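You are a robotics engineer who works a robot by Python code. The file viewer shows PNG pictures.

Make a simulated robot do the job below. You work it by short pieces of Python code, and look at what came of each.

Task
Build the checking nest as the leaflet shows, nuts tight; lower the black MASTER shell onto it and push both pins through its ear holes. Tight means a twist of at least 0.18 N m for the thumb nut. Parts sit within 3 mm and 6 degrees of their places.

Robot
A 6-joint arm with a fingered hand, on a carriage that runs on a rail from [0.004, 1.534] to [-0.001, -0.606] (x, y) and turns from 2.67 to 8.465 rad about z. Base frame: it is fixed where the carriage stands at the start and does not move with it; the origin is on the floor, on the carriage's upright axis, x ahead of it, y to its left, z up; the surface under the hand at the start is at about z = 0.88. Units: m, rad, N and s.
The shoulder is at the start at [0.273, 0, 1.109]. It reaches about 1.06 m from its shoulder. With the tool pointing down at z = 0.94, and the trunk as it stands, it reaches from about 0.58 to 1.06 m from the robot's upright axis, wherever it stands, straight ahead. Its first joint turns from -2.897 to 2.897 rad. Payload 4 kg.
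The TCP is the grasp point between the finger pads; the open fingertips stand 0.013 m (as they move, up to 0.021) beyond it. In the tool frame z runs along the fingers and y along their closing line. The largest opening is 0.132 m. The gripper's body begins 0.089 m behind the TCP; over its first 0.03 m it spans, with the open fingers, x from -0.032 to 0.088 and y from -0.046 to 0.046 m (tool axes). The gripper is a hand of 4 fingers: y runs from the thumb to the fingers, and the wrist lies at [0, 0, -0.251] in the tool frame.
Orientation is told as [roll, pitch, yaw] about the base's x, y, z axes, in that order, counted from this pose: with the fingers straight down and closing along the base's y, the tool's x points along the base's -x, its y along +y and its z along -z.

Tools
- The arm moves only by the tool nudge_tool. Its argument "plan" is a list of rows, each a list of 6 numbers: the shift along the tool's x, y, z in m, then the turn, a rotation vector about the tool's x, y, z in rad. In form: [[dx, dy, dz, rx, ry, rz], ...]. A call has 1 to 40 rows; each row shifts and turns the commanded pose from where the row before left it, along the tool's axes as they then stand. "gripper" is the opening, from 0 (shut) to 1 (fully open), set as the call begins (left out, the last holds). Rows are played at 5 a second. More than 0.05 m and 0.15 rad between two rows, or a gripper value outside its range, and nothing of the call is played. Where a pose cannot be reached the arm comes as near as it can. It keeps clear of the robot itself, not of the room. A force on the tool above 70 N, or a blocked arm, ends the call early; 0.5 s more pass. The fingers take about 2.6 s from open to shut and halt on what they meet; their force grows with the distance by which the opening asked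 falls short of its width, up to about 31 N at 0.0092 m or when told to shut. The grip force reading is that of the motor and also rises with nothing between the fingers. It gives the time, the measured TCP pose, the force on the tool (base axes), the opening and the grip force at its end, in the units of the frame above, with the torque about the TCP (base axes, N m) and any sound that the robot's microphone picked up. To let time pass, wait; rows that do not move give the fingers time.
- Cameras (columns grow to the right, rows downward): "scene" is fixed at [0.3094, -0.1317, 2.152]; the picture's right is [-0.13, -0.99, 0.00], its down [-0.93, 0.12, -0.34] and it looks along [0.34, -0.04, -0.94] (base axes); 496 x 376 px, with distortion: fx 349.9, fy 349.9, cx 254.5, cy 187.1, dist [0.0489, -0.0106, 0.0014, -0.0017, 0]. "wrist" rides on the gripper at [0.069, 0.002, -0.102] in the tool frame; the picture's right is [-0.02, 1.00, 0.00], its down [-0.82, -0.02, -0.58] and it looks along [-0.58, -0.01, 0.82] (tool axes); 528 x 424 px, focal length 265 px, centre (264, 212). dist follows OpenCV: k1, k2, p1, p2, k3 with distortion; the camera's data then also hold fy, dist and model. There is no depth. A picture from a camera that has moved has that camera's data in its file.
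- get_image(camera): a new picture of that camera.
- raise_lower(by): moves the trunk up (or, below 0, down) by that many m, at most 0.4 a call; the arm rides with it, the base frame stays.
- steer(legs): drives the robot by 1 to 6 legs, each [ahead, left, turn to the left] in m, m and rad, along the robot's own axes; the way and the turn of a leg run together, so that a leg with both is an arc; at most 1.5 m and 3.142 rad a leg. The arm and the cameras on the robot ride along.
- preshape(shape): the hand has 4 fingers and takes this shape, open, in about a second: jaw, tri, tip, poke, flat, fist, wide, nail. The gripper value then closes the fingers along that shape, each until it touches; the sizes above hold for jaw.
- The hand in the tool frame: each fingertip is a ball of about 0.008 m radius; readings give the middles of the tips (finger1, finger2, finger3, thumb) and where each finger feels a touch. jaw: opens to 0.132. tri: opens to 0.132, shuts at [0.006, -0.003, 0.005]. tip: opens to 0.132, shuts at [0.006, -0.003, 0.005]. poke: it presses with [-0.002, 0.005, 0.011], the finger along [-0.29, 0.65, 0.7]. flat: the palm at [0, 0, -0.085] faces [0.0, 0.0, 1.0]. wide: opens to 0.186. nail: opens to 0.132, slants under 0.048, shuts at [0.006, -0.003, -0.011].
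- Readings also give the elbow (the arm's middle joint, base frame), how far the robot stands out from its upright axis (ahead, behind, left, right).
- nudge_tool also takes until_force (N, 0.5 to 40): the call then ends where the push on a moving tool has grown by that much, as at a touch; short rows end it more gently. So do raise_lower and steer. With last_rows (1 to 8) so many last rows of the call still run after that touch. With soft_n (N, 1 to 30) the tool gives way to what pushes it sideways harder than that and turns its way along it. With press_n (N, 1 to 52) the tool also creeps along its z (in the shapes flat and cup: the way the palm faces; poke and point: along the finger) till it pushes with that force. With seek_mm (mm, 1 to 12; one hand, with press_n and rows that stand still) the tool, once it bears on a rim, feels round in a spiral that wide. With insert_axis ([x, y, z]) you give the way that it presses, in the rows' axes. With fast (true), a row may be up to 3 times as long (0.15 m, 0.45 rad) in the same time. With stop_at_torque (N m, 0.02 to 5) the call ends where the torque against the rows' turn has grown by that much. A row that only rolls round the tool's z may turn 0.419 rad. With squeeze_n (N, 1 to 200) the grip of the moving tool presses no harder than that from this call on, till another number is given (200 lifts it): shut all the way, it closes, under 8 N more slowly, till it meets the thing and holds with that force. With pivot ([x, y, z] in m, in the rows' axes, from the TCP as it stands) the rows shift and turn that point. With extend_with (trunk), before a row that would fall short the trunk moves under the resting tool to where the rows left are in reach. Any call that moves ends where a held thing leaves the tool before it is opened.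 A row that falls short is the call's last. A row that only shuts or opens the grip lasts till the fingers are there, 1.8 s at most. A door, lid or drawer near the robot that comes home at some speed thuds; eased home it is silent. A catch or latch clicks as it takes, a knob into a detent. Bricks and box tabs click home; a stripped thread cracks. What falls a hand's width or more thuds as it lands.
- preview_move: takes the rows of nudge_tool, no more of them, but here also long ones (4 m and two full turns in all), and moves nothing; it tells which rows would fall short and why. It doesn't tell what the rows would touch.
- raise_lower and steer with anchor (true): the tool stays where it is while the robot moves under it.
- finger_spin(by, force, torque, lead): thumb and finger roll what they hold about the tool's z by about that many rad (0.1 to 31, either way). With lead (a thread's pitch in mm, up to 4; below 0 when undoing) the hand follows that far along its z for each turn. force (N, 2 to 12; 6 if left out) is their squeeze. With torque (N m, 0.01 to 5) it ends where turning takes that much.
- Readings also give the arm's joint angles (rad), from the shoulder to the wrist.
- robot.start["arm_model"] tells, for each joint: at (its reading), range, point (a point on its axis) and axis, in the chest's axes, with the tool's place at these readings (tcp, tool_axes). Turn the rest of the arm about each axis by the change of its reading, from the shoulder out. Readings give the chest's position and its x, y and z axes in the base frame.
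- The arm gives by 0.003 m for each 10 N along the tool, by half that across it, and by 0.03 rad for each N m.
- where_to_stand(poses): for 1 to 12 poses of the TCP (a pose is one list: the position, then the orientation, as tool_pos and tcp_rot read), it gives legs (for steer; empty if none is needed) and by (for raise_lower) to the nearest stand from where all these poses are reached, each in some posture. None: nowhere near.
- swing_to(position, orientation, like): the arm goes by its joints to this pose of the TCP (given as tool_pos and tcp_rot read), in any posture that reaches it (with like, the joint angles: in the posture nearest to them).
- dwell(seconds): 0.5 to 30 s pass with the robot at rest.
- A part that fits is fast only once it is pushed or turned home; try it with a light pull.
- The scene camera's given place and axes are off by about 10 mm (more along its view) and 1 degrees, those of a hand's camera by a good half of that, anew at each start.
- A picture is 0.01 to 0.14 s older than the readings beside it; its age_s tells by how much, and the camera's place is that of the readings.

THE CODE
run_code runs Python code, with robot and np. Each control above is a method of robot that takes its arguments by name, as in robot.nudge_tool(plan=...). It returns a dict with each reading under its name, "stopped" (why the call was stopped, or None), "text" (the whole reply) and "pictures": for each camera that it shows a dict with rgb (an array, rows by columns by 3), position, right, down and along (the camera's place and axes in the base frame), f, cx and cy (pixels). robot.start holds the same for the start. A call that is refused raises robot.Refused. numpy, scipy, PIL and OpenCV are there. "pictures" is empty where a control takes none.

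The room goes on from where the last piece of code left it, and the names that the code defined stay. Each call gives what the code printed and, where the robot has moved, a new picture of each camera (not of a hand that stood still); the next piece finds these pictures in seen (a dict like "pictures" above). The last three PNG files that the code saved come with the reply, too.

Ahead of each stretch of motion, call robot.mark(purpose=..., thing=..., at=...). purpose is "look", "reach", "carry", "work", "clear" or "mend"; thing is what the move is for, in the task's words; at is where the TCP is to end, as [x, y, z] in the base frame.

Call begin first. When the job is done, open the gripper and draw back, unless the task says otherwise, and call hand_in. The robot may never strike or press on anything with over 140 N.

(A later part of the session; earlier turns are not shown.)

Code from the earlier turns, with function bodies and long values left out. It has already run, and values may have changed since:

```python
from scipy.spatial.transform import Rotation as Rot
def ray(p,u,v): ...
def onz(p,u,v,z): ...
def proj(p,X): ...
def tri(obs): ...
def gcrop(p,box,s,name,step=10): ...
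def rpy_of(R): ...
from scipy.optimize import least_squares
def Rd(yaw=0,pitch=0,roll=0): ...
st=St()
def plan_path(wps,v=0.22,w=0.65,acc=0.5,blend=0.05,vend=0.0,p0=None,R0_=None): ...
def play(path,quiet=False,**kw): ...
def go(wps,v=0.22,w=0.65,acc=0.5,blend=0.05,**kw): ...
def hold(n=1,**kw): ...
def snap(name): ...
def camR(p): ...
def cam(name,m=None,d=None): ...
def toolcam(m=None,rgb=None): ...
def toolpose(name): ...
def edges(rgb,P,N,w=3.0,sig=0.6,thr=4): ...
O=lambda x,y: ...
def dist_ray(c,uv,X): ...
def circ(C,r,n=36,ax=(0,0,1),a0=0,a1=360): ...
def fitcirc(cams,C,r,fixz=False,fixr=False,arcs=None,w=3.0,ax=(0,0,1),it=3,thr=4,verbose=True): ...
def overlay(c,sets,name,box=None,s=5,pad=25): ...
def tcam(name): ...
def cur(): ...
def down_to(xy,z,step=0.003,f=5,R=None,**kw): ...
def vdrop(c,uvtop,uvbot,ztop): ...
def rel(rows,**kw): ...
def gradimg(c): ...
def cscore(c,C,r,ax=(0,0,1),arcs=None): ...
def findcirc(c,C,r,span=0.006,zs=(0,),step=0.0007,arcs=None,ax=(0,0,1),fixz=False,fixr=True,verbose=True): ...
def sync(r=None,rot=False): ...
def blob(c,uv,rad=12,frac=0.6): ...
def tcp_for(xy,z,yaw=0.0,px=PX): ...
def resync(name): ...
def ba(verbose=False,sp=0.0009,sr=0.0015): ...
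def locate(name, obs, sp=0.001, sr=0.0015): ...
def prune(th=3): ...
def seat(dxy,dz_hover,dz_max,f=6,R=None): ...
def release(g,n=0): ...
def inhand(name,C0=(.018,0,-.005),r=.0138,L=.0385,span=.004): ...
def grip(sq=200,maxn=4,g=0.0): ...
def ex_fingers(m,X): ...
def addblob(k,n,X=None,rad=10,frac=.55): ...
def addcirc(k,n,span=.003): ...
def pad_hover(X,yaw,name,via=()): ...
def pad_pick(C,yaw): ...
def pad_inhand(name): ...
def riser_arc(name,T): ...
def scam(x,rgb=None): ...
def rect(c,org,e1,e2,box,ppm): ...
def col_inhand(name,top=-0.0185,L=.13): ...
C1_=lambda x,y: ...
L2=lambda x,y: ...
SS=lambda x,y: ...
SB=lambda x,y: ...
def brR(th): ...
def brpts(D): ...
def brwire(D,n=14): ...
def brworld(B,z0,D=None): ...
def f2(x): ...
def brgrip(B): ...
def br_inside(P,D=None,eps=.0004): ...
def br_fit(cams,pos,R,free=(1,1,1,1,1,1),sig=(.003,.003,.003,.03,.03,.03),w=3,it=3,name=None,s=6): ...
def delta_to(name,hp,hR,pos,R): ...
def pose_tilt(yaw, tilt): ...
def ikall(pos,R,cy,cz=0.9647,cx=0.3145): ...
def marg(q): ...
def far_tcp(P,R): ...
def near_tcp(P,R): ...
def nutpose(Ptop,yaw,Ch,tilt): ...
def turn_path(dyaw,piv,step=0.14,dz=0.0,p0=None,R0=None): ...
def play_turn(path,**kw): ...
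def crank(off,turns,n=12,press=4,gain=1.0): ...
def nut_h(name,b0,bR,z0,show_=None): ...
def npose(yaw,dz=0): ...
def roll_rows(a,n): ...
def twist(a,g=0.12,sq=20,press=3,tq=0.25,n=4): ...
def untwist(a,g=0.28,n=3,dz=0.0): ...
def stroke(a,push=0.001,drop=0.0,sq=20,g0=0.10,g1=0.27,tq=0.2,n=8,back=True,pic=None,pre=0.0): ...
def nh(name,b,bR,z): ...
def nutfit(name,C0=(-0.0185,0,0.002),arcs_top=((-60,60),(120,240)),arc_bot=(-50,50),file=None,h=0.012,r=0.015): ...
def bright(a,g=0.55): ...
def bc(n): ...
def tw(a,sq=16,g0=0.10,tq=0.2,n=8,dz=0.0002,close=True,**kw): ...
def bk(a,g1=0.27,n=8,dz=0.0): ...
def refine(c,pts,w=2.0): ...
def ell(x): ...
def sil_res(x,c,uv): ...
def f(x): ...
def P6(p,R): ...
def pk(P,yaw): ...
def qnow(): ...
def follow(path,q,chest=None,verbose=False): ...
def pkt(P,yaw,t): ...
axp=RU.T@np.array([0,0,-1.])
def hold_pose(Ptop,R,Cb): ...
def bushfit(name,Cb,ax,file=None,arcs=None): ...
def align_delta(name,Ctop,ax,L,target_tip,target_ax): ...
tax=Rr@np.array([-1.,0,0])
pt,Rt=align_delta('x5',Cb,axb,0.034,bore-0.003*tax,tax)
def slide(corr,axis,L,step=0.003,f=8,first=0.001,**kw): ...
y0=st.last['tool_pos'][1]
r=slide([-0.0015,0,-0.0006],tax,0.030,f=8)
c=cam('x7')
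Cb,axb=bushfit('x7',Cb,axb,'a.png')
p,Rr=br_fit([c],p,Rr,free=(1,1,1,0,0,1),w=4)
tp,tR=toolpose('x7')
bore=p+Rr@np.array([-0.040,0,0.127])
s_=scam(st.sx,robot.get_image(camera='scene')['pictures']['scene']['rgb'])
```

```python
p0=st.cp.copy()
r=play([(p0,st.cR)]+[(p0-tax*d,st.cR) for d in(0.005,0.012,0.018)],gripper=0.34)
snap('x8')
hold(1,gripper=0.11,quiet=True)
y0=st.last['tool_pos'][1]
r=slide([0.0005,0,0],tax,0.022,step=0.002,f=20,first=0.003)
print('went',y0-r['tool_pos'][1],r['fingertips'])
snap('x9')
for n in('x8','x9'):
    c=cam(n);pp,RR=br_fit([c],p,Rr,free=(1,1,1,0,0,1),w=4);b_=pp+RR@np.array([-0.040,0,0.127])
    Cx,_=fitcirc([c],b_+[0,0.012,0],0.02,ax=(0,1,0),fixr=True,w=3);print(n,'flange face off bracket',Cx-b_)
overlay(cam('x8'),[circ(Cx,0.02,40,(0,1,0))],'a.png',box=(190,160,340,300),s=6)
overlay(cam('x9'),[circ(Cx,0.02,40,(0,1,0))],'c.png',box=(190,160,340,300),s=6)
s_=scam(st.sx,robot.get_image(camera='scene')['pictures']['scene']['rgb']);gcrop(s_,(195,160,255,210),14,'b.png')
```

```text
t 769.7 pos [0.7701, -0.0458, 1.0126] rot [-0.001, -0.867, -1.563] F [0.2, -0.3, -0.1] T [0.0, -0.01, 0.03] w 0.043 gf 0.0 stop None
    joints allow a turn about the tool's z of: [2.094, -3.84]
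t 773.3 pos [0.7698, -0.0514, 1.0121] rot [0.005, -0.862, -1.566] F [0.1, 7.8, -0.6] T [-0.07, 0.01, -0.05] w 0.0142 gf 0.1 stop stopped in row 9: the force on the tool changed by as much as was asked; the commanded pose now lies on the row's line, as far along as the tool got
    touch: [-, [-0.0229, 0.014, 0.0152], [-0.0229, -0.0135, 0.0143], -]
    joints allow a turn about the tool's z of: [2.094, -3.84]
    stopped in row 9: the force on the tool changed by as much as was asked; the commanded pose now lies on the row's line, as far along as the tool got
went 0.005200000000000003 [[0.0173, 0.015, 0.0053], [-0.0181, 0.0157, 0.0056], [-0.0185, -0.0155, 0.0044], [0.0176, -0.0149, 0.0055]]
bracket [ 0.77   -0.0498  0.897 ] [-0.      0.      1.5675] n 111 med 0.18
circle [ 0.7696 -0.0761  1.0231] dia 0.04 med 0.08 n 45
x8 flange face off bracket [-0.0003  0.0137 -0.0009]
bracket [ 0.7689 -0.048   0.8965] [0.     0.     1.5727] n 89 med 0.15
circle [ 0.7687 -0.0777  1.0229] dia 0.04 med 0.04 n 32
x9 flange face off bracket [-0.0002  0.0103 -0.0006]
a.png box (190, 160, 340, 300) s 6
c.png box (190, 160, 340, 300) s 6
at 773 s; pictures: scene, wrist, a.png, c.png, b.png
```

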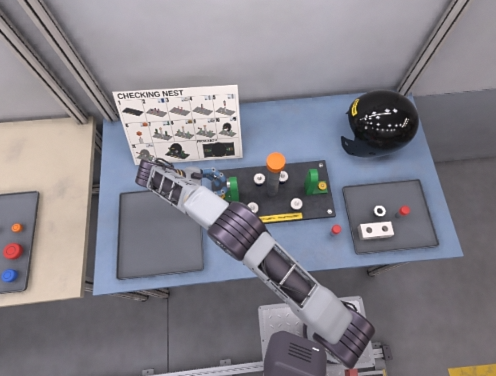

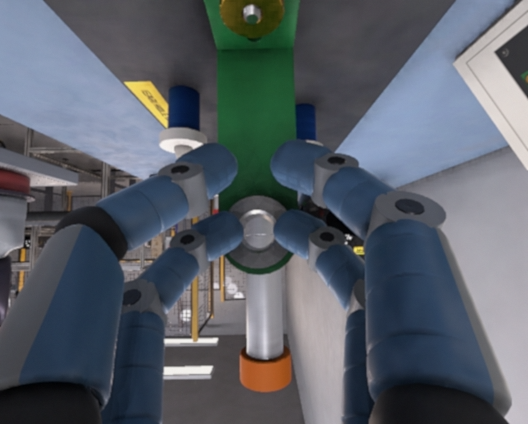

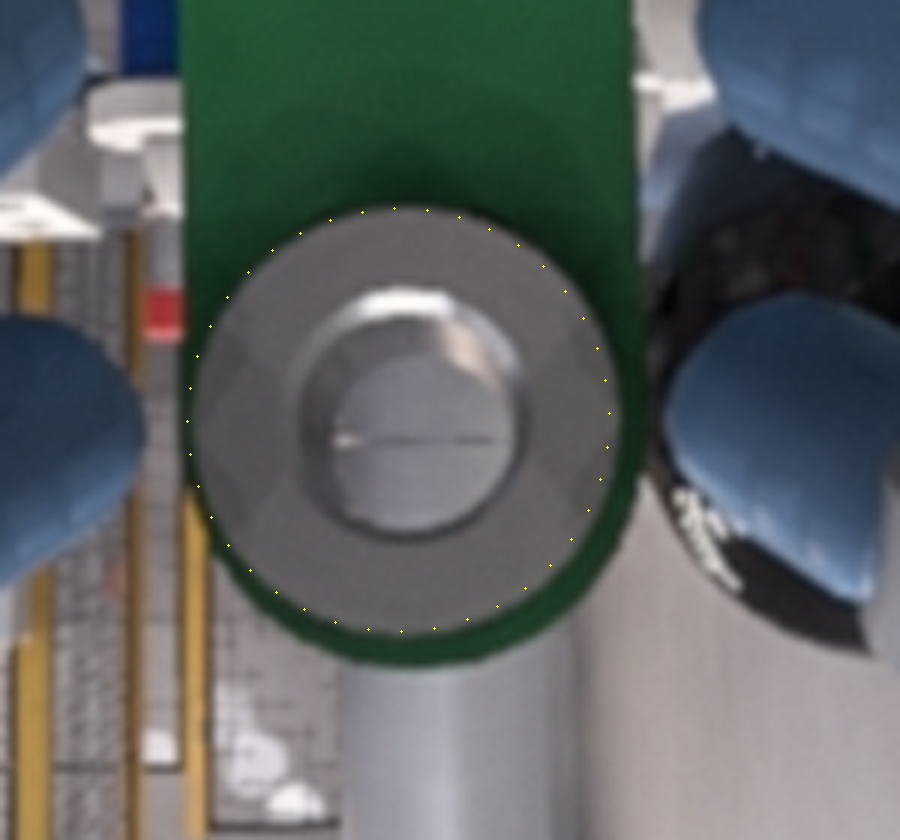

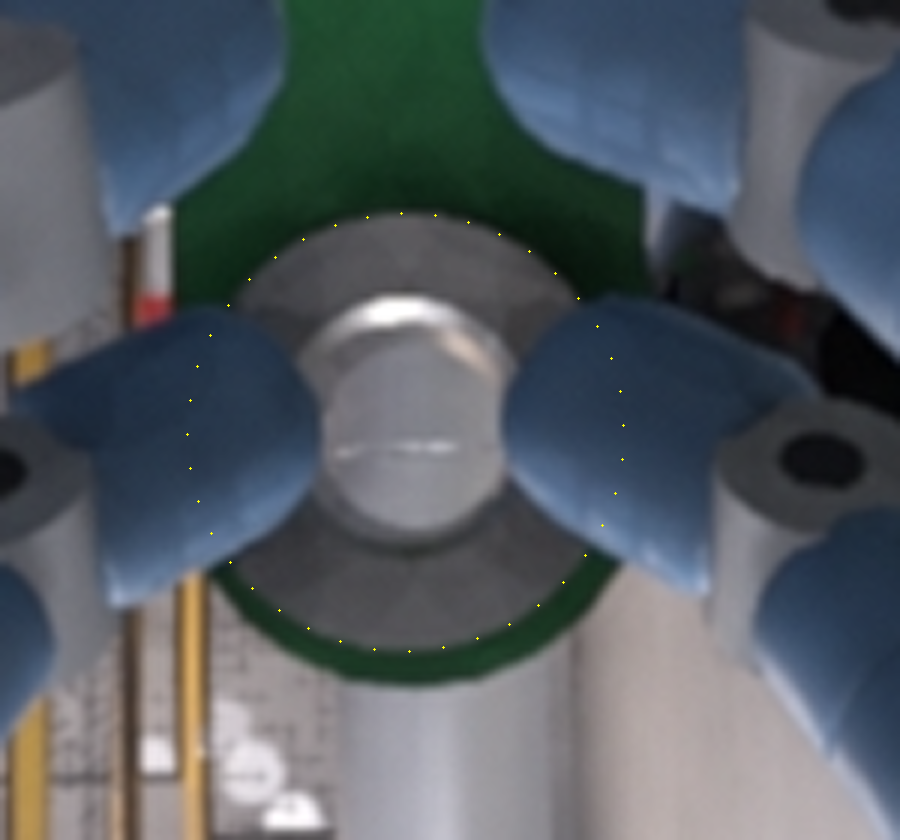

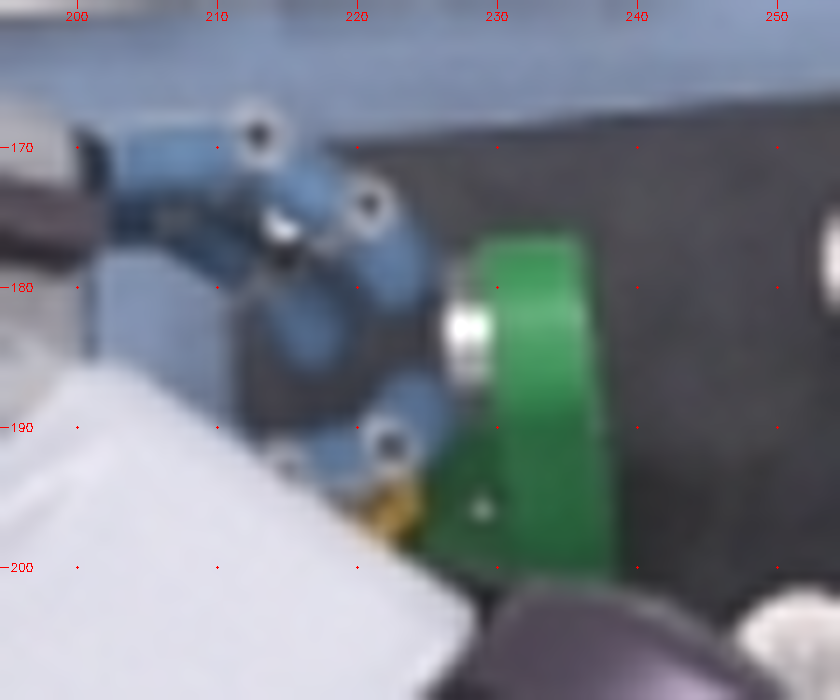

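```python
r=play([(st.cp+tax*0.002*k,st.cR) for k in range(1,8)],until_force=27);print(r['fingertips'])
snap('x10')
def flange_off(n,p,Rr):
    c=cam(n);pp,RR=br_fit([c],p,Rr,free=(1,1,1,0,0,1),w=4);b_=pp+RR@np.array([-0.040,0,0.127]);o=RR[:,0]
    Cx,_=fitcirc([c],b_+0.011*o,0.02,ax=o,fixr=True,w=3);print(n,'flange face off bracket',RR.T@(Cx-b_));return Cx
flange_off('x10',p,Rr)
```

```text
t 775.4 pos [0.7697, -0.0518, 1.0143] rot [0.007, -0.871, -1.571] F [1.4, 11.4, 0.4] T [-0.09, 0.03, -0.08] w 0.013 gf 0.0 stop stopped in row 7: the force on the tool changed by as much as was asked; the commanded pose now lies on the row's line, as far along as the tool got
    touch: [-, [-0.0226, 0.0134, 0.015], [-0.0234, -0.014, 0.0146], -]
    joints allow a turn about the tool's z of: [2.094, -3.84]
    stopped in row 7: the force on the tool changed by as much as was asked; the commanded pose now lies on the row's line, as far along as the tool got
[[0.0173, 0.015, 0.0053], [-0.0178, 0.0142, 0.0058], [-0.0183, -0.0152, 0.006], [0.0176, -0.0149, 0.0055]]
bracket [ 0.7707 -0.0491  0.8962] [0.     0.     1.5744] n 87 med 0.19
circle [ 0.7705 -0.0786  1.0226] dia 0.04 med 0.07 n 32
x10 flange face off bracket [ 0.0105  0.0003 -0.0006]
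at 775 s; pictures: scene, wrist
```

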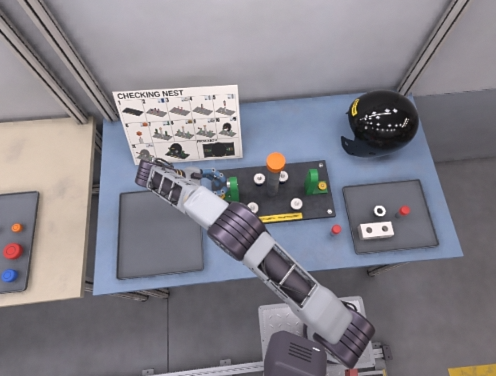

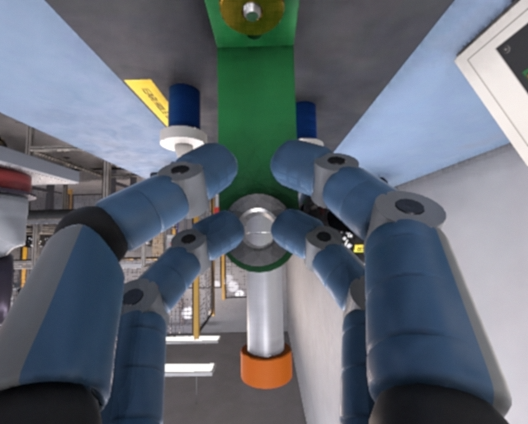

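```python
U1=np.array([0.6512,-0.6166,0.918])
pU,RU=pkt(U1-[0,0,0.0035],-254,15)
st.cp=np.array(st.last['tool_pos'])-tax*0.0
hov=pU+[0,0,0.075]
wps=[(st.cp-tax*0.035+[0,0,0.005],st.cR),(np.array([0.66,-0.03,1.06]),pose_tilt(np.radians(-112),np.radians(-32))),(np.array([0.625,-0.33,1.08]),pose_tilt(np.radians(-185),np.radians(-5))),(hov+[0,0.04,0.04],pose_tilt(np.radians(-247),np.radians(13))),(hov,RU)]
path=plan_path(wps,v=0.24,w=0.7);Q,info=follow(path,qnow());print(info,len(path),Q[-1])
if info['err']<1e-3:
    robot.mark(purpose='reach',thing='bush',at=pU.tolist())
    play(path[:3],quiet=True) if False else None
    r=play(path,gripper=0.40)
    snap('y1');resync('y1');c=cam('y1')
    C,rr=findcirc(c,U1,0.02,span=0.006,fixz=True)
    overlay(c,[circ(C,0.02,40),circ(C,0.01,20)],'a.png',s=6,pad=30)
```

```text
{'err': np.float64(0.0), 'marg': [2.04, 1.1, 0.32, 2.29, 0.24, 0.36], 'step': np.float64(0.12), 'j5min': np.float64(0.52)} 26 [ 0.5218  0.2706  2.1868 -0.3687  0.5235  2.6462]
t 781.5 pos [0.6538, -0.636, 0.9989] rot [-0.001, 0.264, 1.845] F [0.6, -0.1, -0.7] T [0.0, 0.01, 0.0] w 0.052 gf 0.0 stop None
    joints allow a turn about the tool's z of: [0.349, -5.585]
circle [ 0.651  -0.6181  0.918 ] dia 0.04 med 0.15 n 47
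a.png box (201, 139, 314, 249) s 6
at 782 s; pictures: scene, wrist, a.png
```

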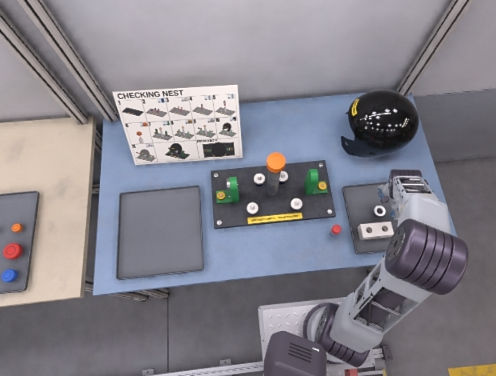

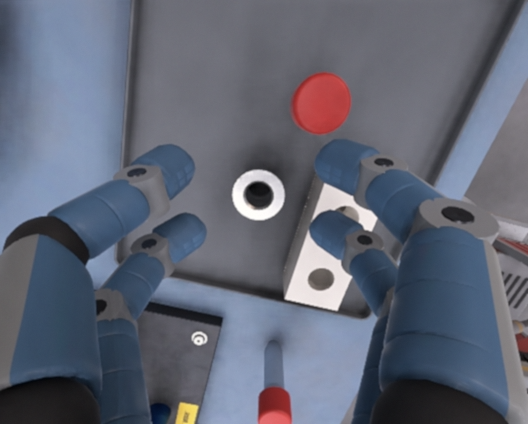

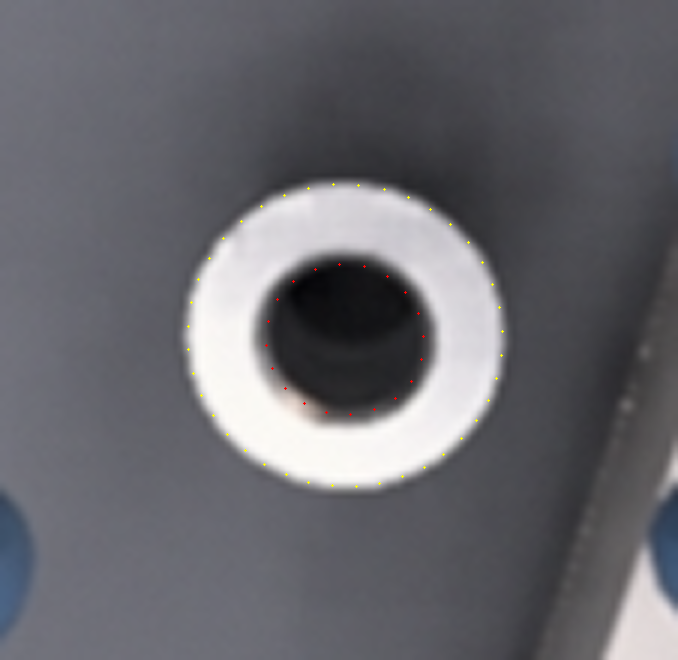

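```python
U1=C.copy()
Cp,rp=findcirc(c,[0.635,-0.690,0.965],0.015,span=0.006,fixz=True)
PN2=Cp.copy()
X4=cam('x4');print('block corner',tri([(c,284.5,300),(X4,103,32)]),tri([(c,336,311),(X4,74,51)]))
tp,tR=toolpose('y1');pU=far_tcp(U1-[0,0,0.0036],RU)
def fingerpts(g):
    y=0.008+0.066*g;out=[]
    for x in(0.018,-0.018):
        for s in(1,-1): out+=[(x,s*y,0.005),(x,s*(y+0.019),-0.013),(x,s*(y*0.6+0.036),-0.047)]
    return np.array(out+[(0.088,0.046,-0.089),(0.088,-0.046,-0.089)])
W=pU+fingerpts(0.36)@RU.T
print(np.c_[W.round(3),(np.linalg.norm(W[:,:2]-PN2[:2],axis=1)-0.015-0.011).round(3)])
```

```text
circle [ 0.6332 -0.6876  0.965 ] dia 0.03 med 0.47 n 45
block corner (array([ 0.6071, -0.534 ,  0.9212]), [array([-0.8, -1.8]), array([-1.6, -0.7])]) (array([ 0.5666, -0.5439,  0.9339]), [array([-0.8, -1.9]), array([-1.6, -0.7])])
[[ 0.63  -0.66   0.924  0.001]
 [ 0.611 -0.661  0.941  0.009]
 [ 0.604 -0.654  0.974  0.019]
 [ 0.691 -0.643  0.924  0.047]
 [ 0.708 -0.633  0.941  0.067]
 [ 0.71  -0.623  0.974  0.074]
 [ 0.621 -0.627  0.914  0.036]
 [ 0.601 -0.628  0.932  0.042]
 [ 0.594 -0.62   0.965  0.052]
 [ 0.682 -0.609  0.914  0.066]
 [ 0.699 -0.6    0.932  0.084]
 [ 0.7   -0.59   0.965  0.092]
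 [ 0.628 -0.706  1.033 -0.007]
 [ 0.717 -0.68   1.033  0.058]]
at 782 s; pictures: none, as the robot has not moved
```

```python
CH=(0.2708,-0.3601,1.1079);q0=qnow()
for t in(0,5,10):
    for yw in(-268,-274,-280):
        pU,RU=pkt(U1-[0,0,0.0036],yw,t);W=pU+fingerpts(0.36)[:12]@RU.T
        cl=(np.linalg.norm(W[:,:2]-PN2[:2],axis=1)-0.026).min()
        pi_,Ri=pkt([0.769,-0.44,1.0235],-270,t-90)
        path=plan_path([(pU+[0,0,.06],RU),(pU,RU),(pU+[0,0.0,.07],RU),(np.array([0.72,-0.52,1.03]),pose_tilt(np.radians(-270),np.radians(-35))),(pi_,Ri)])
        Q,info=follow(path,q0);print(t,yw,round(cl,3),info,W[7].round(3))
```

```text
0 -268 0.009 {'err': np.float64(0.0), 'marg': [2.23, 1.07, 0.4, 1.82, 0.15, 0.38], 'step': np.float64(0.13), 'j5min': np.float64(0.54)} [ 0.6   -0.62   0.932]
0 -274 0.013 {'err': np.float64(0.0), 'marg': [2.23, 1.07, 0.4, 1.82, 0.15, 0.37], 'step': np.float64(0.13), 'j5min': np.float64(0.54)} [ 0.6   -0.615  0.932]
0 -280 0.018 {'err': np.float64(0.0), 'marg': [2.23, 1.07, 0.39, 1.82, 0.15, 0.31], 'step': np.float64(0.12), 'j5min': np.float64(0.54)} [ 0.601 -0.609  0.932]
5 -268 0.009 {'err': np.float64(0.0), 'marg': [2.24, 1.12, 0.4, 1.85, 0.21, 0.36], 'step': np.float64(0.14), 'j5min': np.float64(0.54)} [ 0.6   -0.618  0.932]
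5 -274 0.013 {'err': np.float64(0.0), 'marg': [2.24, 1.12, 0.39, 1.85, 0.21, 0.26], 'step': np.float64(0.14), 'j5min': np.float64(0.54)} [ 0.601 -0.613  0.932]
5 -280 0.018 {'err': np.float64(0.0), 'marg': [2.24, 1.12, 0.39, 1.85, 0.21, 0.15], 'step': np.float64(0.16), 'j5min': np.float64(0.54)} [ 0.601 -0.608  0.932]
10 -268 0.009 {'err': np.float64(0.0), 'marg': [2.25, 1.16, 0.39, 1.89, 0.27, 0.18], 'step': np.float64(0.16), 'j5min': np.float64(0.5)} [ 0.6   -0.617  0.932]
10 -274 0.014 {'err': np.float64(0.0), 'marg': [2.25, 1.16, 0.39, 1.89, 0.27, 0.06], 'step': np.float64(0.19), 'j5min': np.float64(0.52)} [ 0.601 -0.611  0.932]
10 -280 0.019 {'err': np.float64(0.0052), 'marg': [2.25, 1.16, 0.39, 1.89, 0.27, 0.0], 'step': np.float64(0.18), 'j5min': np.float64(0.53)} [ 0.602 -0.606  0.932]
at 782 s; pictures: none, as the robot has not moved
```

```python
gcrop(c,(270,160,400,320),6,'a.png')
tc=tcam('y1')
def onx(c,u,v,x): o,d=ray(c,u,v);return o+d*(x-o[0])/d[0]
print('far distal hub',onx(tc,365,240,-0.007),'near distal hub',onx(tc,384,162,0.029),'near mid hub',onx(tc,457,214,0.030))
b=onz(c,283,268,0.883);print('block bottom corner',b)
for z in(0.915,0.92,0.925,0.93): print(z,onz(c,284.5,300,z),onz(c,323,183,z))
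```

```text
far distal hub [-0.007   0.0464 -0.0159] near distal hub [ 0.029   0.0454 -0.0173] near mid hub [ 0.03    0.051  -0.0485]
block bottom corner [ 0.6074 -0.5404  0.883 ]
0.915 [ 0.6042 -0.5276  0.915 ] [ 0.6055 -0.6391  0.915 ]
0.92 [ 0.6056 -0.5314  0.92  ] [ 0.6068 -0.64    0.92  ]
0.925 [ 0.6069 -0.5351  0.925 ] [ 0.6082 -0.641   0.925 ]
0.93 [ 0.6083 -0.5389  0.93  ] [ 0.6095 -0.6419  0.93  ]
at 782 s; pictures: a.png
```

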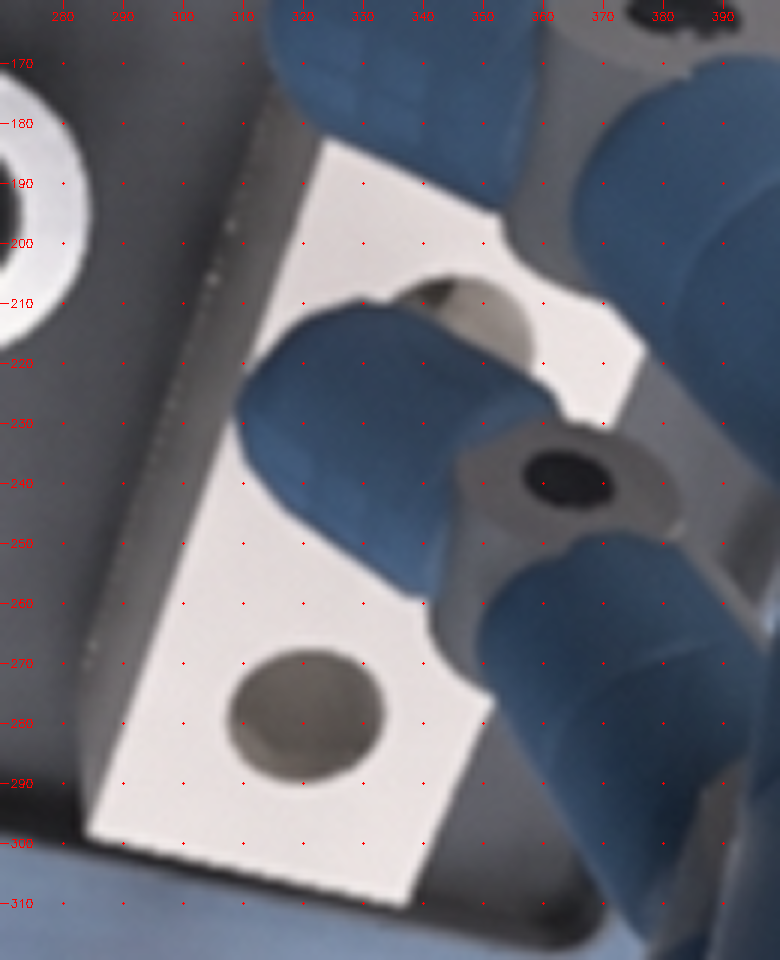

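```python
def fingerpts(g):
    y=0.008+0.066*g;out=[]
    for x in(0.018,-0.018):
        for s in(1,-1):
            a=np.array([x,s*y,0.005]);b=np.array([x,s*(y+0.0125),-0.0165]);c_=np.array([x,s*(0.051+(y-0.0344)*0.45),-0.0485])
            out+=list(np.linspace(a,b,5))+list(np.linspace(b,c_,5))
    return np.array(out)
def clear(W):
    dp=np.hypot(np.maximum(np.linalg.norm(W[:,:2]-PN2[:2],axis=1)-0.015,0),np.maximum(W[:,2]-0.965,0))-0.011
    db=np.hypot(np.maximum(W[:,0]-0.6095,0),np.maximum(W[:,2]-0.93,0))-0.011
    return dp.min().round(3),db.min().round(3)
for t in(5,10,15,20):
    for yw in(-150,-160,-168):
        pU,RU=pkt(U1-[0,0,0.0036],yw,t);W=pU+fingerpts(0.36)@RU.T
        W=np.concatenate([W+[0,0,h] for h in np.arange(0,0.06,0.005)])
        pi_,Ri=pkt([0.769,-0.44,1.0235],-270,t-90)
        path=plan_path([(pU+[0,0,.068],RU),(pU,RU),(pU+[0.004,0.0,.085],RU),(np.array([0.715,-0.54,1.045]),pose_tilt(np.radians(-235),np.radians(-30))),(pi_,Ri)])
        Q,info=follow(path,q0);print(t,yw,clear(W),info)
```

```text
5 -150 (np.float64(0.02), np.float64(0.008)) {'err': np.float64(0.0), 'marg': [2.25, 1.12, 0.37, 1.85, 0.21, 0.39], 'step': np.float64(0.18), 'j5min': np.float64(0.48)}
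5 -160 (np.float64(0.011), np.float64(0.014)) {'err': np.float64(0.0), 'marg': [2.26, 1.12, 0.38, 1.85, 0.21, 0.39], 'step': np.float64(0.18), 'j5min': np.float64(0.49)}
5 -168 (np.float64(0.005), np.float64(0.02)) {'err': np.float64(0.0), 'marg': [2.26, 1.12, 0.38, 1.85, 0.21, 0.39], 'step': np.float64(0.18), 'j5min': np.float64(0.5)}
10 -150 (np.float64(0.015), np.float64(0.006)) {'err': np.float64(0.0), 'marg': [2.21, 1.16, 0.36, 1.89, 0.27, 0.39], 'step': np.float64(0.2), 'j5min': np.float64(0.44)}
10 -160 (np.float64(0.007), np.float64(0.013)) {'err': np.float64(0.0), 'marg': [2.22, 1.16, 0.36, 1.89, 0.27, 0.39], 'step': np.float64(0.2), 'j5min': np.float64(0.45)}
10 -168 (np.float64(0.001), np.float64(0.018)) {'err': np.float64(0.0), 'marg': [2.22, 1.16, 0.36, 1.89, 0.27, 0.39], 'step': np.float64(0.2), 'j5min': np.float64(0.45)}
15 -150 (np.float64(0.01), np.float64(0.004)) {'err': np.float64(0.0), 'marg': [2.17, 1.2, 0.33, 1.92, 0.33, 0.39], 'step': np.float64(0.23), 'j5min': np.float64(0.4)}
15 -160 (np.float64(0.002), np.float64(0.011)) {'err': np.float64(0.0), 'marg': [2.17, 1.2, 0.33, 1.92, 0.33, 0.39], 'step': np.float64(0.23), 'j5min': np.float64(0.4)}
15 -168 (np.float64(-0.003), np.float64(0.016)) {'err': np.float64(0.0), 'marg': [2.18, 1.2, 0.34, 1.92, 0.33, 0.39], 'step': np.float64(0.23), 'j5min': np.float64(0.4)}
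20 -150 (np.float64(0.006), np.float64(0.003)) {'err': np.float64(0.0), 'marg': [2.12, 1.24, 0.31, 1.96, 0.4, 0.39], 'step': np.float64(0.26), 'j5min': np.float64(0.36)}
20 -160 (np.float64(-0.002), np.float64(0.009)) {'err': np.float64(0.0), 'marg': [2.13, 1.24, 0.3, 1.96, 0.4, 0.39], 'step': np.float64(0.26), 'j5min': np.float64(0.35)}
20 -168 (np.float64(-0.006), np.float64(0.014)) {'err': np.float64(0.0), 'marg': [2.14, 1.24, 0.3, 1.96, 0.4, 0.39], 'step': np.float64(0.26), 'j5min': np.float64(0.34)}
at 782 s; pictures: none, as the robot has not moved
```

```python
tp,tR=toolpose('y1');off=st.cp-tp
pU,RU=pkt(U1-[0,0,0.0036],-154,5)
robot.mark(purpose='reach',thing='bush',at=pU.tolist())
r=go([(pU+off+[0,0,0.068],RU)],v=0.2,w=0.7,gripper=0.36)
snap('y2');resync('y2');c=cam('y2')
C,rr=findcirc(c,U1,0.02,span=0.006,fixz=True)
overlay(c,[circ(C,0.02,40),circ(C,0.01,20)],'a.png',s=6,pad=30)
```

```text
t 785.0 pos [0.6674, -0.6082, 0.9909] rot [0.0, 0.09, -2.687] F [0.1, 0.0, 0.4] T [0.0, -0.01, -0.01] w 0.0473 gf 0.1 stop None
    joints allow a turn about the tool's z of: [2.443, -3.316]
circle [ 0.6504 -0.6186  0.918 ] dia 0.04 med 0.29 n 47
a.png box (204, 123, 319, 233) s 6
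at 785 s; pictures: scene, wrist, a.png
```

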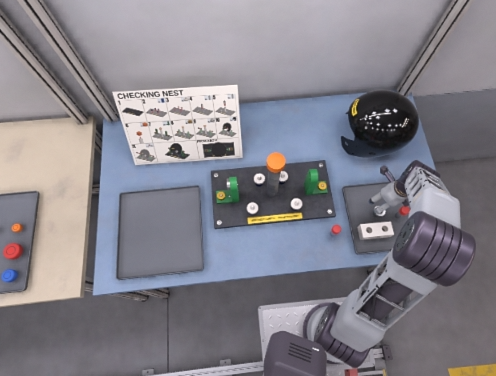

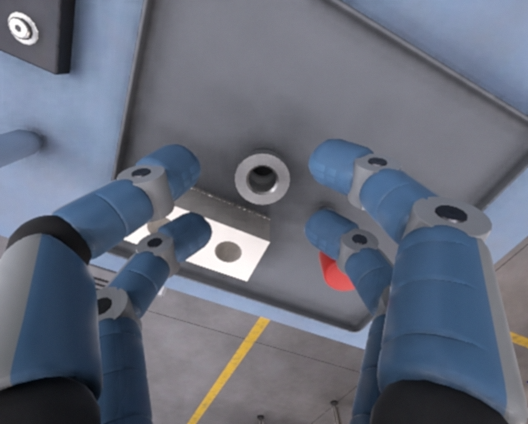

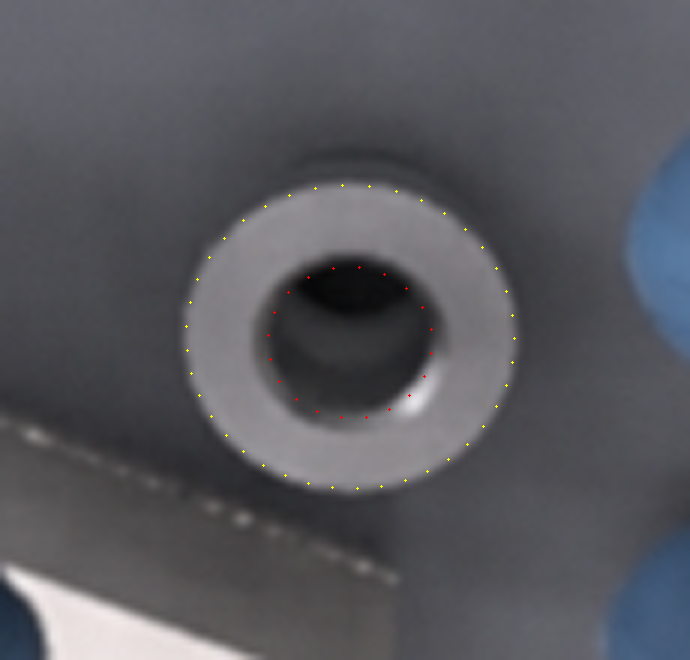

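```python
for cams in([cam('y1'),cam('y2')],[cam('y1'),cam('y2'),cam('x4'),cam('w1')],[cam('y2')],[cam('y1')]):
    C,rr=fitcirc(cams,U1+[0,0,0.002],0.02,fixr=True,w=3)
C,rr=fitcirc([cam('y1'),cam('y2')],U1+[0,0,0.002],0.02,fixr=False,w=3)
print('block',onz(cam('y2'),270.3,219.3,0.885),[onz(cam('y2'),270,242,z) for z in(0.925,0.93)])
```

```text
circle [ 0.651  -0.6185  0.9194] dia 0.04 med 0.11 n 92
circle [ 0.651  -0.6185  0.9192] dia 0.04 med 0.17 n 154
circle [ 0.6511 -0.6183  0.92  ] dia 0.04 med 0.06 n 47
circle [ 0.6511 -0.6185  0.9192] dia 0.04 med 0.05 n 47
circle [ 0.651  -0.6185  0.9194] dia 0.04 med 0.1 n 92
block [ 0.6038 -0.6479  0.885 ] [array([ 0.6066, -0.6458,  0.925 ]), array([ 0.61  , -0.6441,  0.93  ])]
at 785 s; pictures: none, as the robot has not moved
```

```python
U1=np.array([0.6511,-0.6184,0.9196])
tp,tR=toolpose('y2');pU=far_tcp(U1-[0,0,0.0036],RU);tgt=st.cp+(pU-tp)
r=go([(tgt+[0,0,0.03],RU),(tgt,RU)],v=0.10,acc=0.3)
snap('y3');tc=tcam('y3');axp=RU.T@np.array([0,0,-1.])
Cb,_=fitcirc([tc],np.array([-0.018,0,0.005])-0.0036*axp,0.02,ax=axp,fixr=True,w=4)
d=Cb-np.array([-0.018,0,0.005]);print('flange top rel. far tips (tool)',d,'along',d@axp)
if np.linalg.norm(d-axp*(d@axp))<0.002 and -0.0055<d@axp<-0.002:
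    r=hold(1,gripper=0.10,squeeze_n=200);print(r['fingertips']);snap('y4')
overlay(tc,[circ(Cb,0.02,40,axp)],'a.png',box=(190,160,340,300),s=6)
```

```text
t 786.5 pos [0.6647, -0.6114, 0.9211] rot [-0.007, 0.081, -2.687] F [-0.1, 0.1, -0.5] T [0.0, -0.02, -0.03] w 0.0473 gf 0.1 stop None
    joints allow a turn about the tool's z of: [2.618, -3.316]
circle [-0.0161  0.0007  0.0018] dia 0.04 med 0.06 n 47
flange top rel. far tips (tool) [ 0.0019  0.0007 -0.0032] along -0.003379639058877067
t 788.2 pos [0.6649, -0.6113, 0.9209] rot [-0.006, 0.083, -2.688] F [1.1, 0.0, 0.4] T [0.03, -0.04, -0.01] w 0.0243 gf 29.1 stop None
    mean force: [0.08, -0.19, 0.01]
    touch: [-, [-0.017, 0.0161, 0.0035], [-0.017, -0.0152, 0.0045], -]
    joints allow a turn about the tool's z of: [2.618, -3.316]
[[0.018, 0.0009, -0.0028], [-0.0177, 0.0214, 0.0041], [-0.018, -0.0215, 0.0045], [0.0178, -0.0094, 0.0]]
a.png box (190, 160, 340, 300) s 6
at 788 s; pictures: scene, wrist, a.png
```

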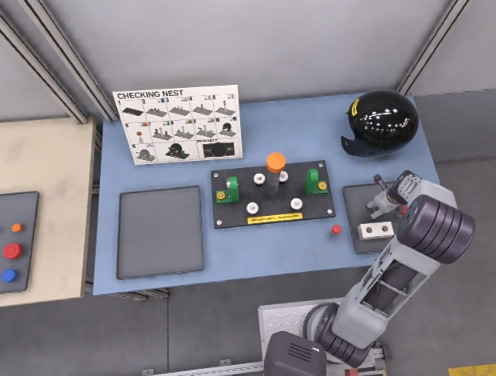

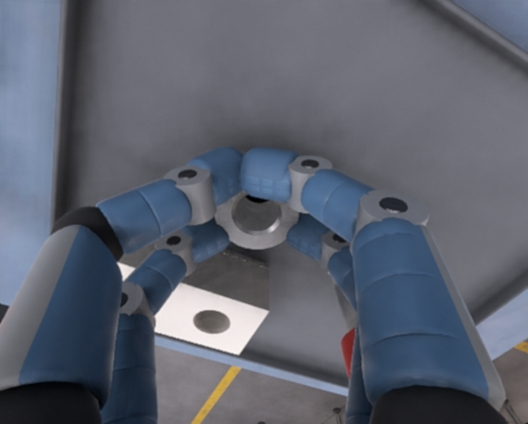

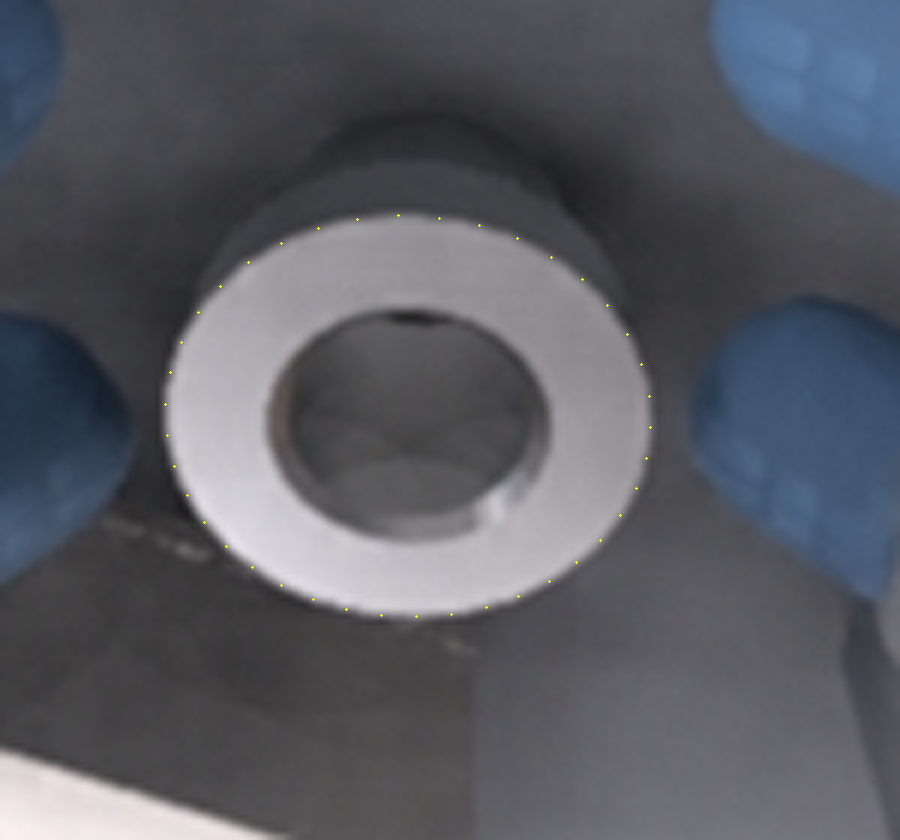

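```python
snap('y5');tc=tcam('y5')
gcrop(bc('y5'),(190,140,340,280),7,'a.png')
print(st.last['text'])
```

```text
clock: 788.2
tool_pos: [0.6649, -0.6113, 0.9209]
tcp_rot: [-0.006, 0.083, -2.688]
contact_force: [1.1, 0.0, 0.4]
mean force: [0.08, -0.19, 0.01]
torque: [0.03, -0.04, -0.01]
grip_width: 0.0243
finger_force: 29.1
shape: tri
fingertips: [[0.018, 0.0009, -0.0028], [-0.0177, 0.0214, 0.0041], [-0.018, -0.0215, 0.0045], [0.0178, -0.0094, 0.0]]
touch: [-, [-0.017, 0.0161, 0.0035], [-0.017, -0.0152, 0.0045], -]
joint angles: [0.597, 0.466, 0.0, 2.124, 0.15, 0.524, 0.382]
elbow: [0.4566, -0.49, 1.4702]
joints allow a turn about the tool's z of: [2.618, -3.316]
trunk travel left (down, up): [-0.425, 0.203]
robot x, y, heading: [-0.0024, -0.3591, -0.004]
stands out: [0.75, 0.3, 2.123, 0.478]
chest position: [0.2708, -0.3601, 1.1079]
chest axes: [[1.0, -0.0074, 0.0], [0.0074, 1.0, 0.0], [0.0, 0.0, 1.0]]
at 788 s; pictures: a.png
```

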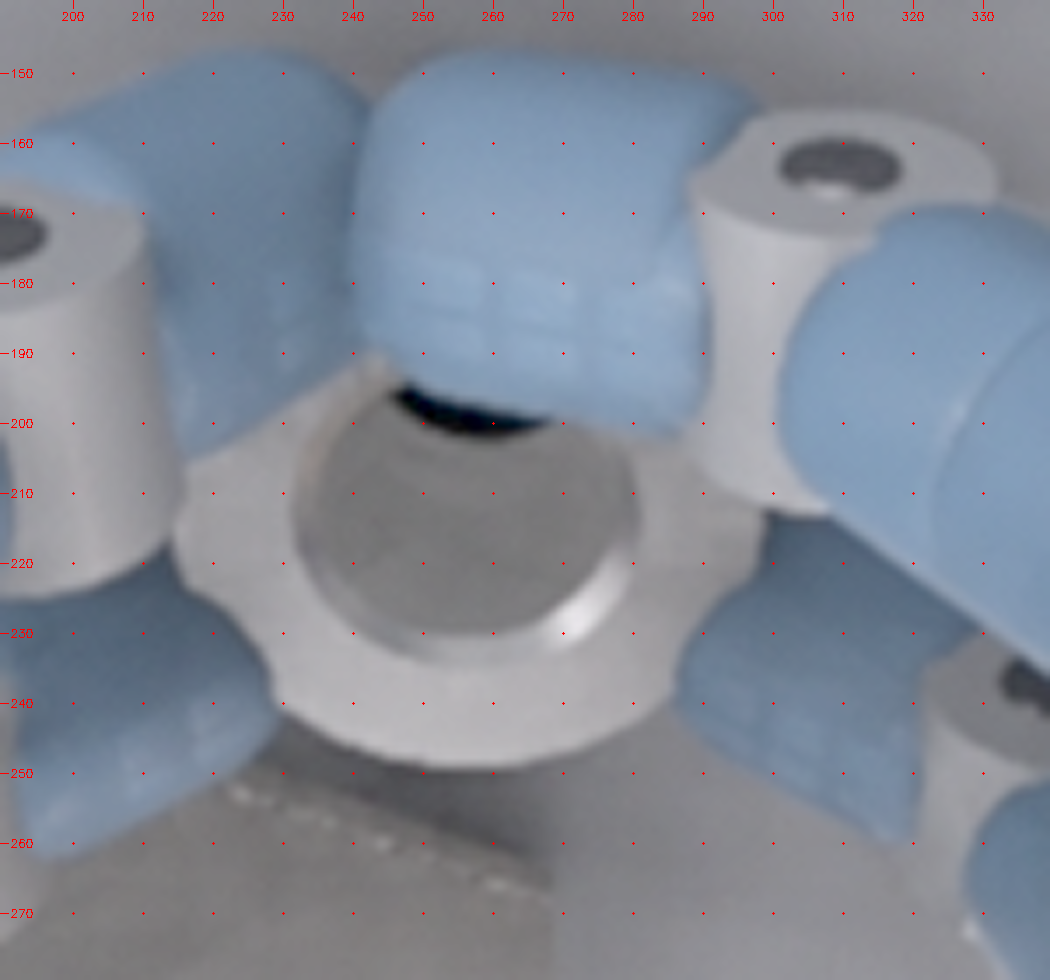

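```python
def ringfit(name,C0,ax0,arcs,file=None,w=4):
    tc=tcam(name);ax0=np.array(ax0,float);e1=np.cross([0,1,0],ax0);e1/=np.linalg.norm(e1);e2=np.cross(ax0,e1);R0=np.c_[e1,e2,ax0];x=np.r_[C0,0,0.]
    def model(x):
        R=R0@Rot.from_rotvec([x[3],x[4],0]).as_matrix();P=[];T=[]
        for rr,z,a0,a1 in arcs:
            n=max(3,int((a1-a0)/6));a=np.radians(np.linspace(a0,a1,n));P.append(np.c_[rr*np.cos(a),rr*np.sin(a),np.full(n,z)]@R.T+x[:3]);T.append(np.c_[-np.sin(a),np.cos(a),0*a]@R.T)
        return np.concatenate(P),np.concatenate(T),R[:,2]
    for k in range(5):
        P,T,_=model(x);uv=proj(tc,P);t=proj(tc,P+1e-4*T)-uv;N=np.c_[t[:,1],-t[:,0]];N/=np.linalg.norm(N,axis=1)[:,None]
        E,ok=edges(tc['rgb'],uv,N,w if k<2 else 1.5,thr=2)
        so=least_squares(lambda x:np.r_[((proj(tc,model(x)[0])-E)*N).sum(1)[ok],x[3:]/0.3],x,loss='cauchy',f_scale=.4,x_scale=[.001]*3+[.05]*2);x=so.x
    a=model(x)[2];print(name,x[:3],a,'deg',np.degrees(x[3:]).round(1),'med',np.median(np.abs(so.fun)).round(2),ok.sum())
    if file: overlay(dict(tc,rgb=bright(tc['rgb'])),[model(x)[0]],file,s=8,pad=15)
    return x[:3],a
_=ringfit('y3',Cb,axp,[(0.02,0,0,360),(0.0114,0,0,360),(0.02,0.010,-50,50)],'b.png')
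tc=tcam('y5');C0=onz(tc,256.5,213.5,0.001)
Cb2,axb2=ringfit('y5',C0,axp,[(0.02,0,140,220),(0.02,0,78,100),(0.02,0,262,282),(0.0114,0,60,310)],'a.png')
tp,tR=toolpose('y5');print('base',tp+tR@Cb2,tR@axb2)
```

```text
y3 [-0.0161  0.0007  0.0017] [-0.0933  0.0047  0.9956] deg [-0.3 -0.4] med 0.18 122
b.png box (202, 171, 312, 277) s 8
y5 [-0.0029  0.0007 -0.0023] [-0.064  -0.0062  0.9979] deg [0.4 1.3] med 0.16 52
a.png box (197, 186, 315, 263) s 8
base [ 0.6633 -0.6127  0.9234] [ 0.0116  0.0195 -0.9997]
at 788 s; pictures: b.png, a.png
```

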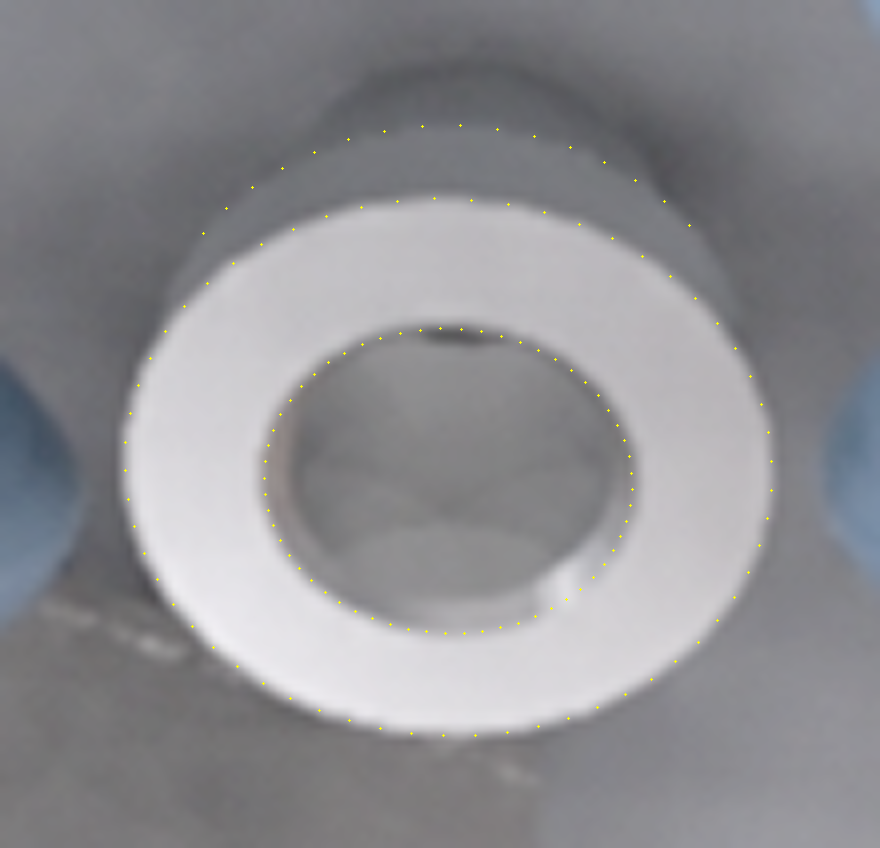

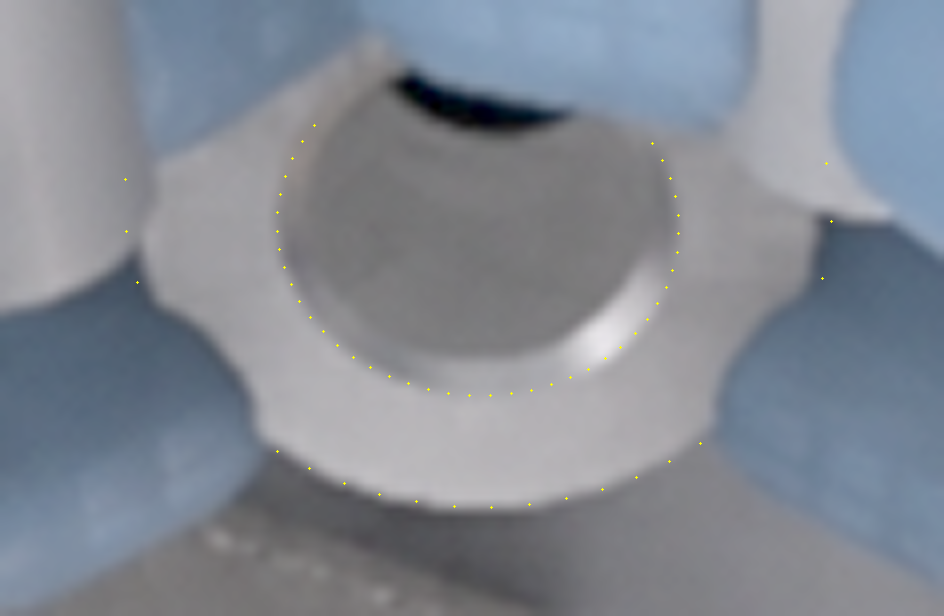

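```python
robot.mark(purpose='mend',thing='bush',at=st.cp.tolist())
r=hold(1,gripper=0.32)
snap('y6');tc=tcam('y6')
Cb2,axb2=ringfit('y6',onz(tc,256.5,213.5,0.001),axp,[(0.02,0,0,360),(0.02,0.010,-40,40)],'a.png',w=5)
tp,tR=toolpose('y6');print('base',tp+tR@Cb2,tR@axb2)
```

```text
t 789.3 pos [0.6648, -0.6114, 0.921] rot [-0.007, 0.082, -2.689] F [0.5, -0.6, 0.0] T [-0.03, 0.01, 0.0] w 0.0436 gf 0.1 stop None
    mean force: [0.13, 0.01, 0.05]
    joints allow a turn about the tool's z of: [2.618, -3.316]
y6 [-0.0061  0.0007  0.0026] [-0.0859  0.0011  0.9963] deg [-0.1  0.1] med 0.09 73
a.png box (199, 151, 313, 262) s 8
base [ 0.6607 -0.6139  0.9183] [-0.0054  0.0031 -1.    ]
at 789 s; pictures: scene, wrist, a.png
```

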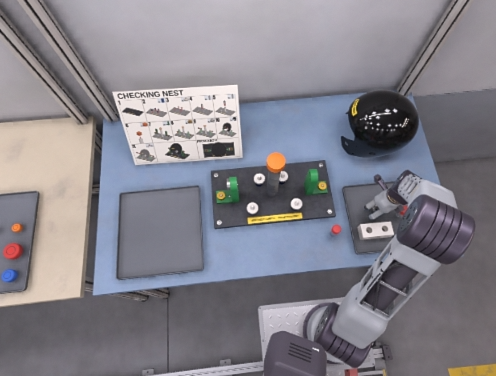

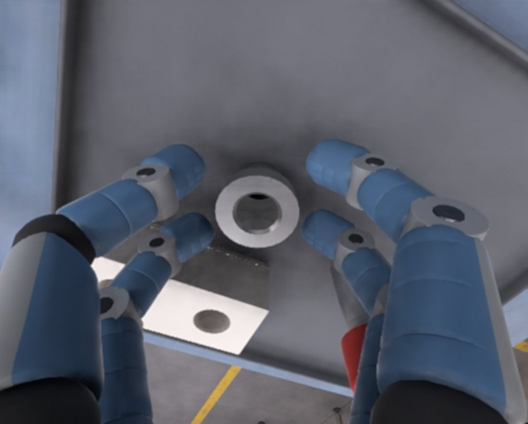

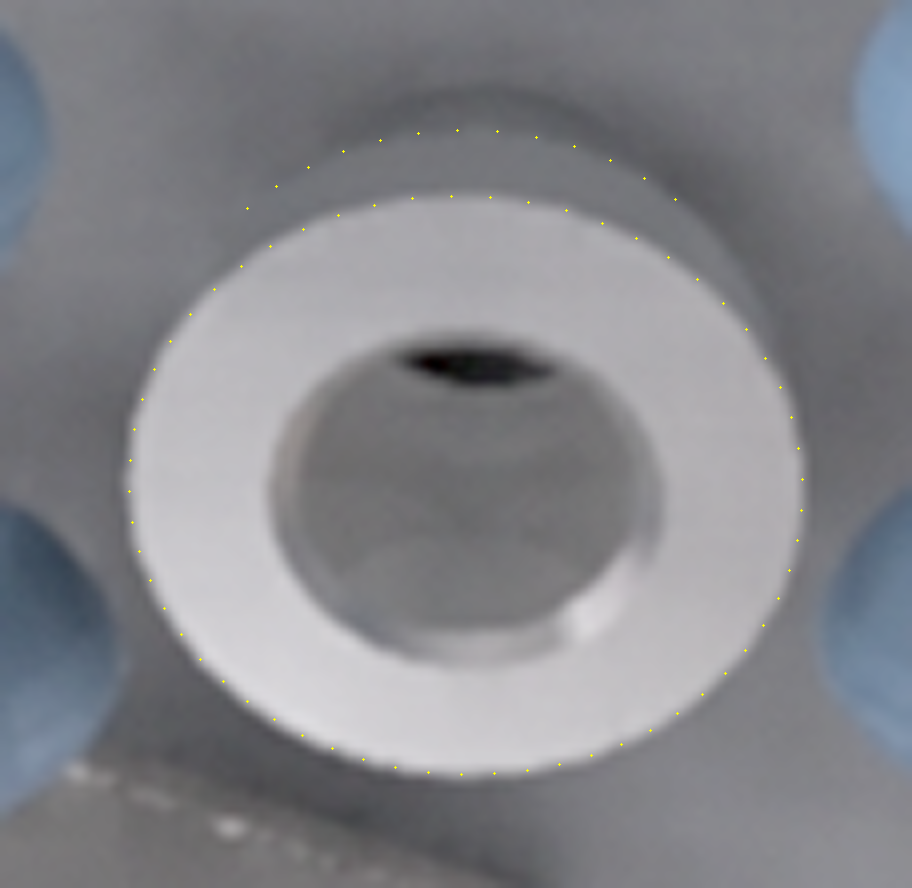

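```python
Ptop=st.cp+st.cR@Cb2;Rg=Rd(np.radians(-154))
dR=Rg@RU.T;Rg_=dR@st.cR
tgt=Ptop-Rg_@np.array([0,0,0.0012])
robot.mark(purpose='mend',thing='bush',at=tgt.tolist())
r=go([(tgt,Rg_)],v=0.05,w=0.3,acc=0.2,gripper=0.29)
r=grip(200);print(r['fingertips'])
snap('y7');tc=tcam('y7');gcrop(bc('y7'),(190,140,340,280),7,'a.png')
```

```text
t 790.4 pos [0.6614, -0.6146, 0.9191] rot [-0.002, -0.005, -2.686] F [0.4, 0.2, 0.3] T [-0.05, -0.05, -0.02] w 0.037 gf 0.1 stop None
    joints allow a turn about the tool's z of: [2.443, -3.491]
t 791.8 pos [0.6615, -0.6146, 0.9187] rot [-0.002, -0.005, -2.686] F [-0.3, -0.4, -0.3] T [-0.02, -0.02, 0.01] w 0.0194 gf 21.6 stop None
    mean force: [-0.12, 0.21, 0.0]
    touch: [[0.0153, 0.0116, 0.0039], [-0.0154, 0.0108, 0.0035], [-0.0152, -0.0116, 0.0043], [0.0159, -0.011, 0.0044]]
    joints allow a turn about the tool's z of: [2.443, -3.491]
[[0.0184, 0.0147, 0.004], [-0.0181, 0.0131, 0.0043], [-0.019, -0.0149, 0.0033], [0.0196, -0.0135, 0.0032]]
at 792 s; pictures: scene, wrist, a.png
```

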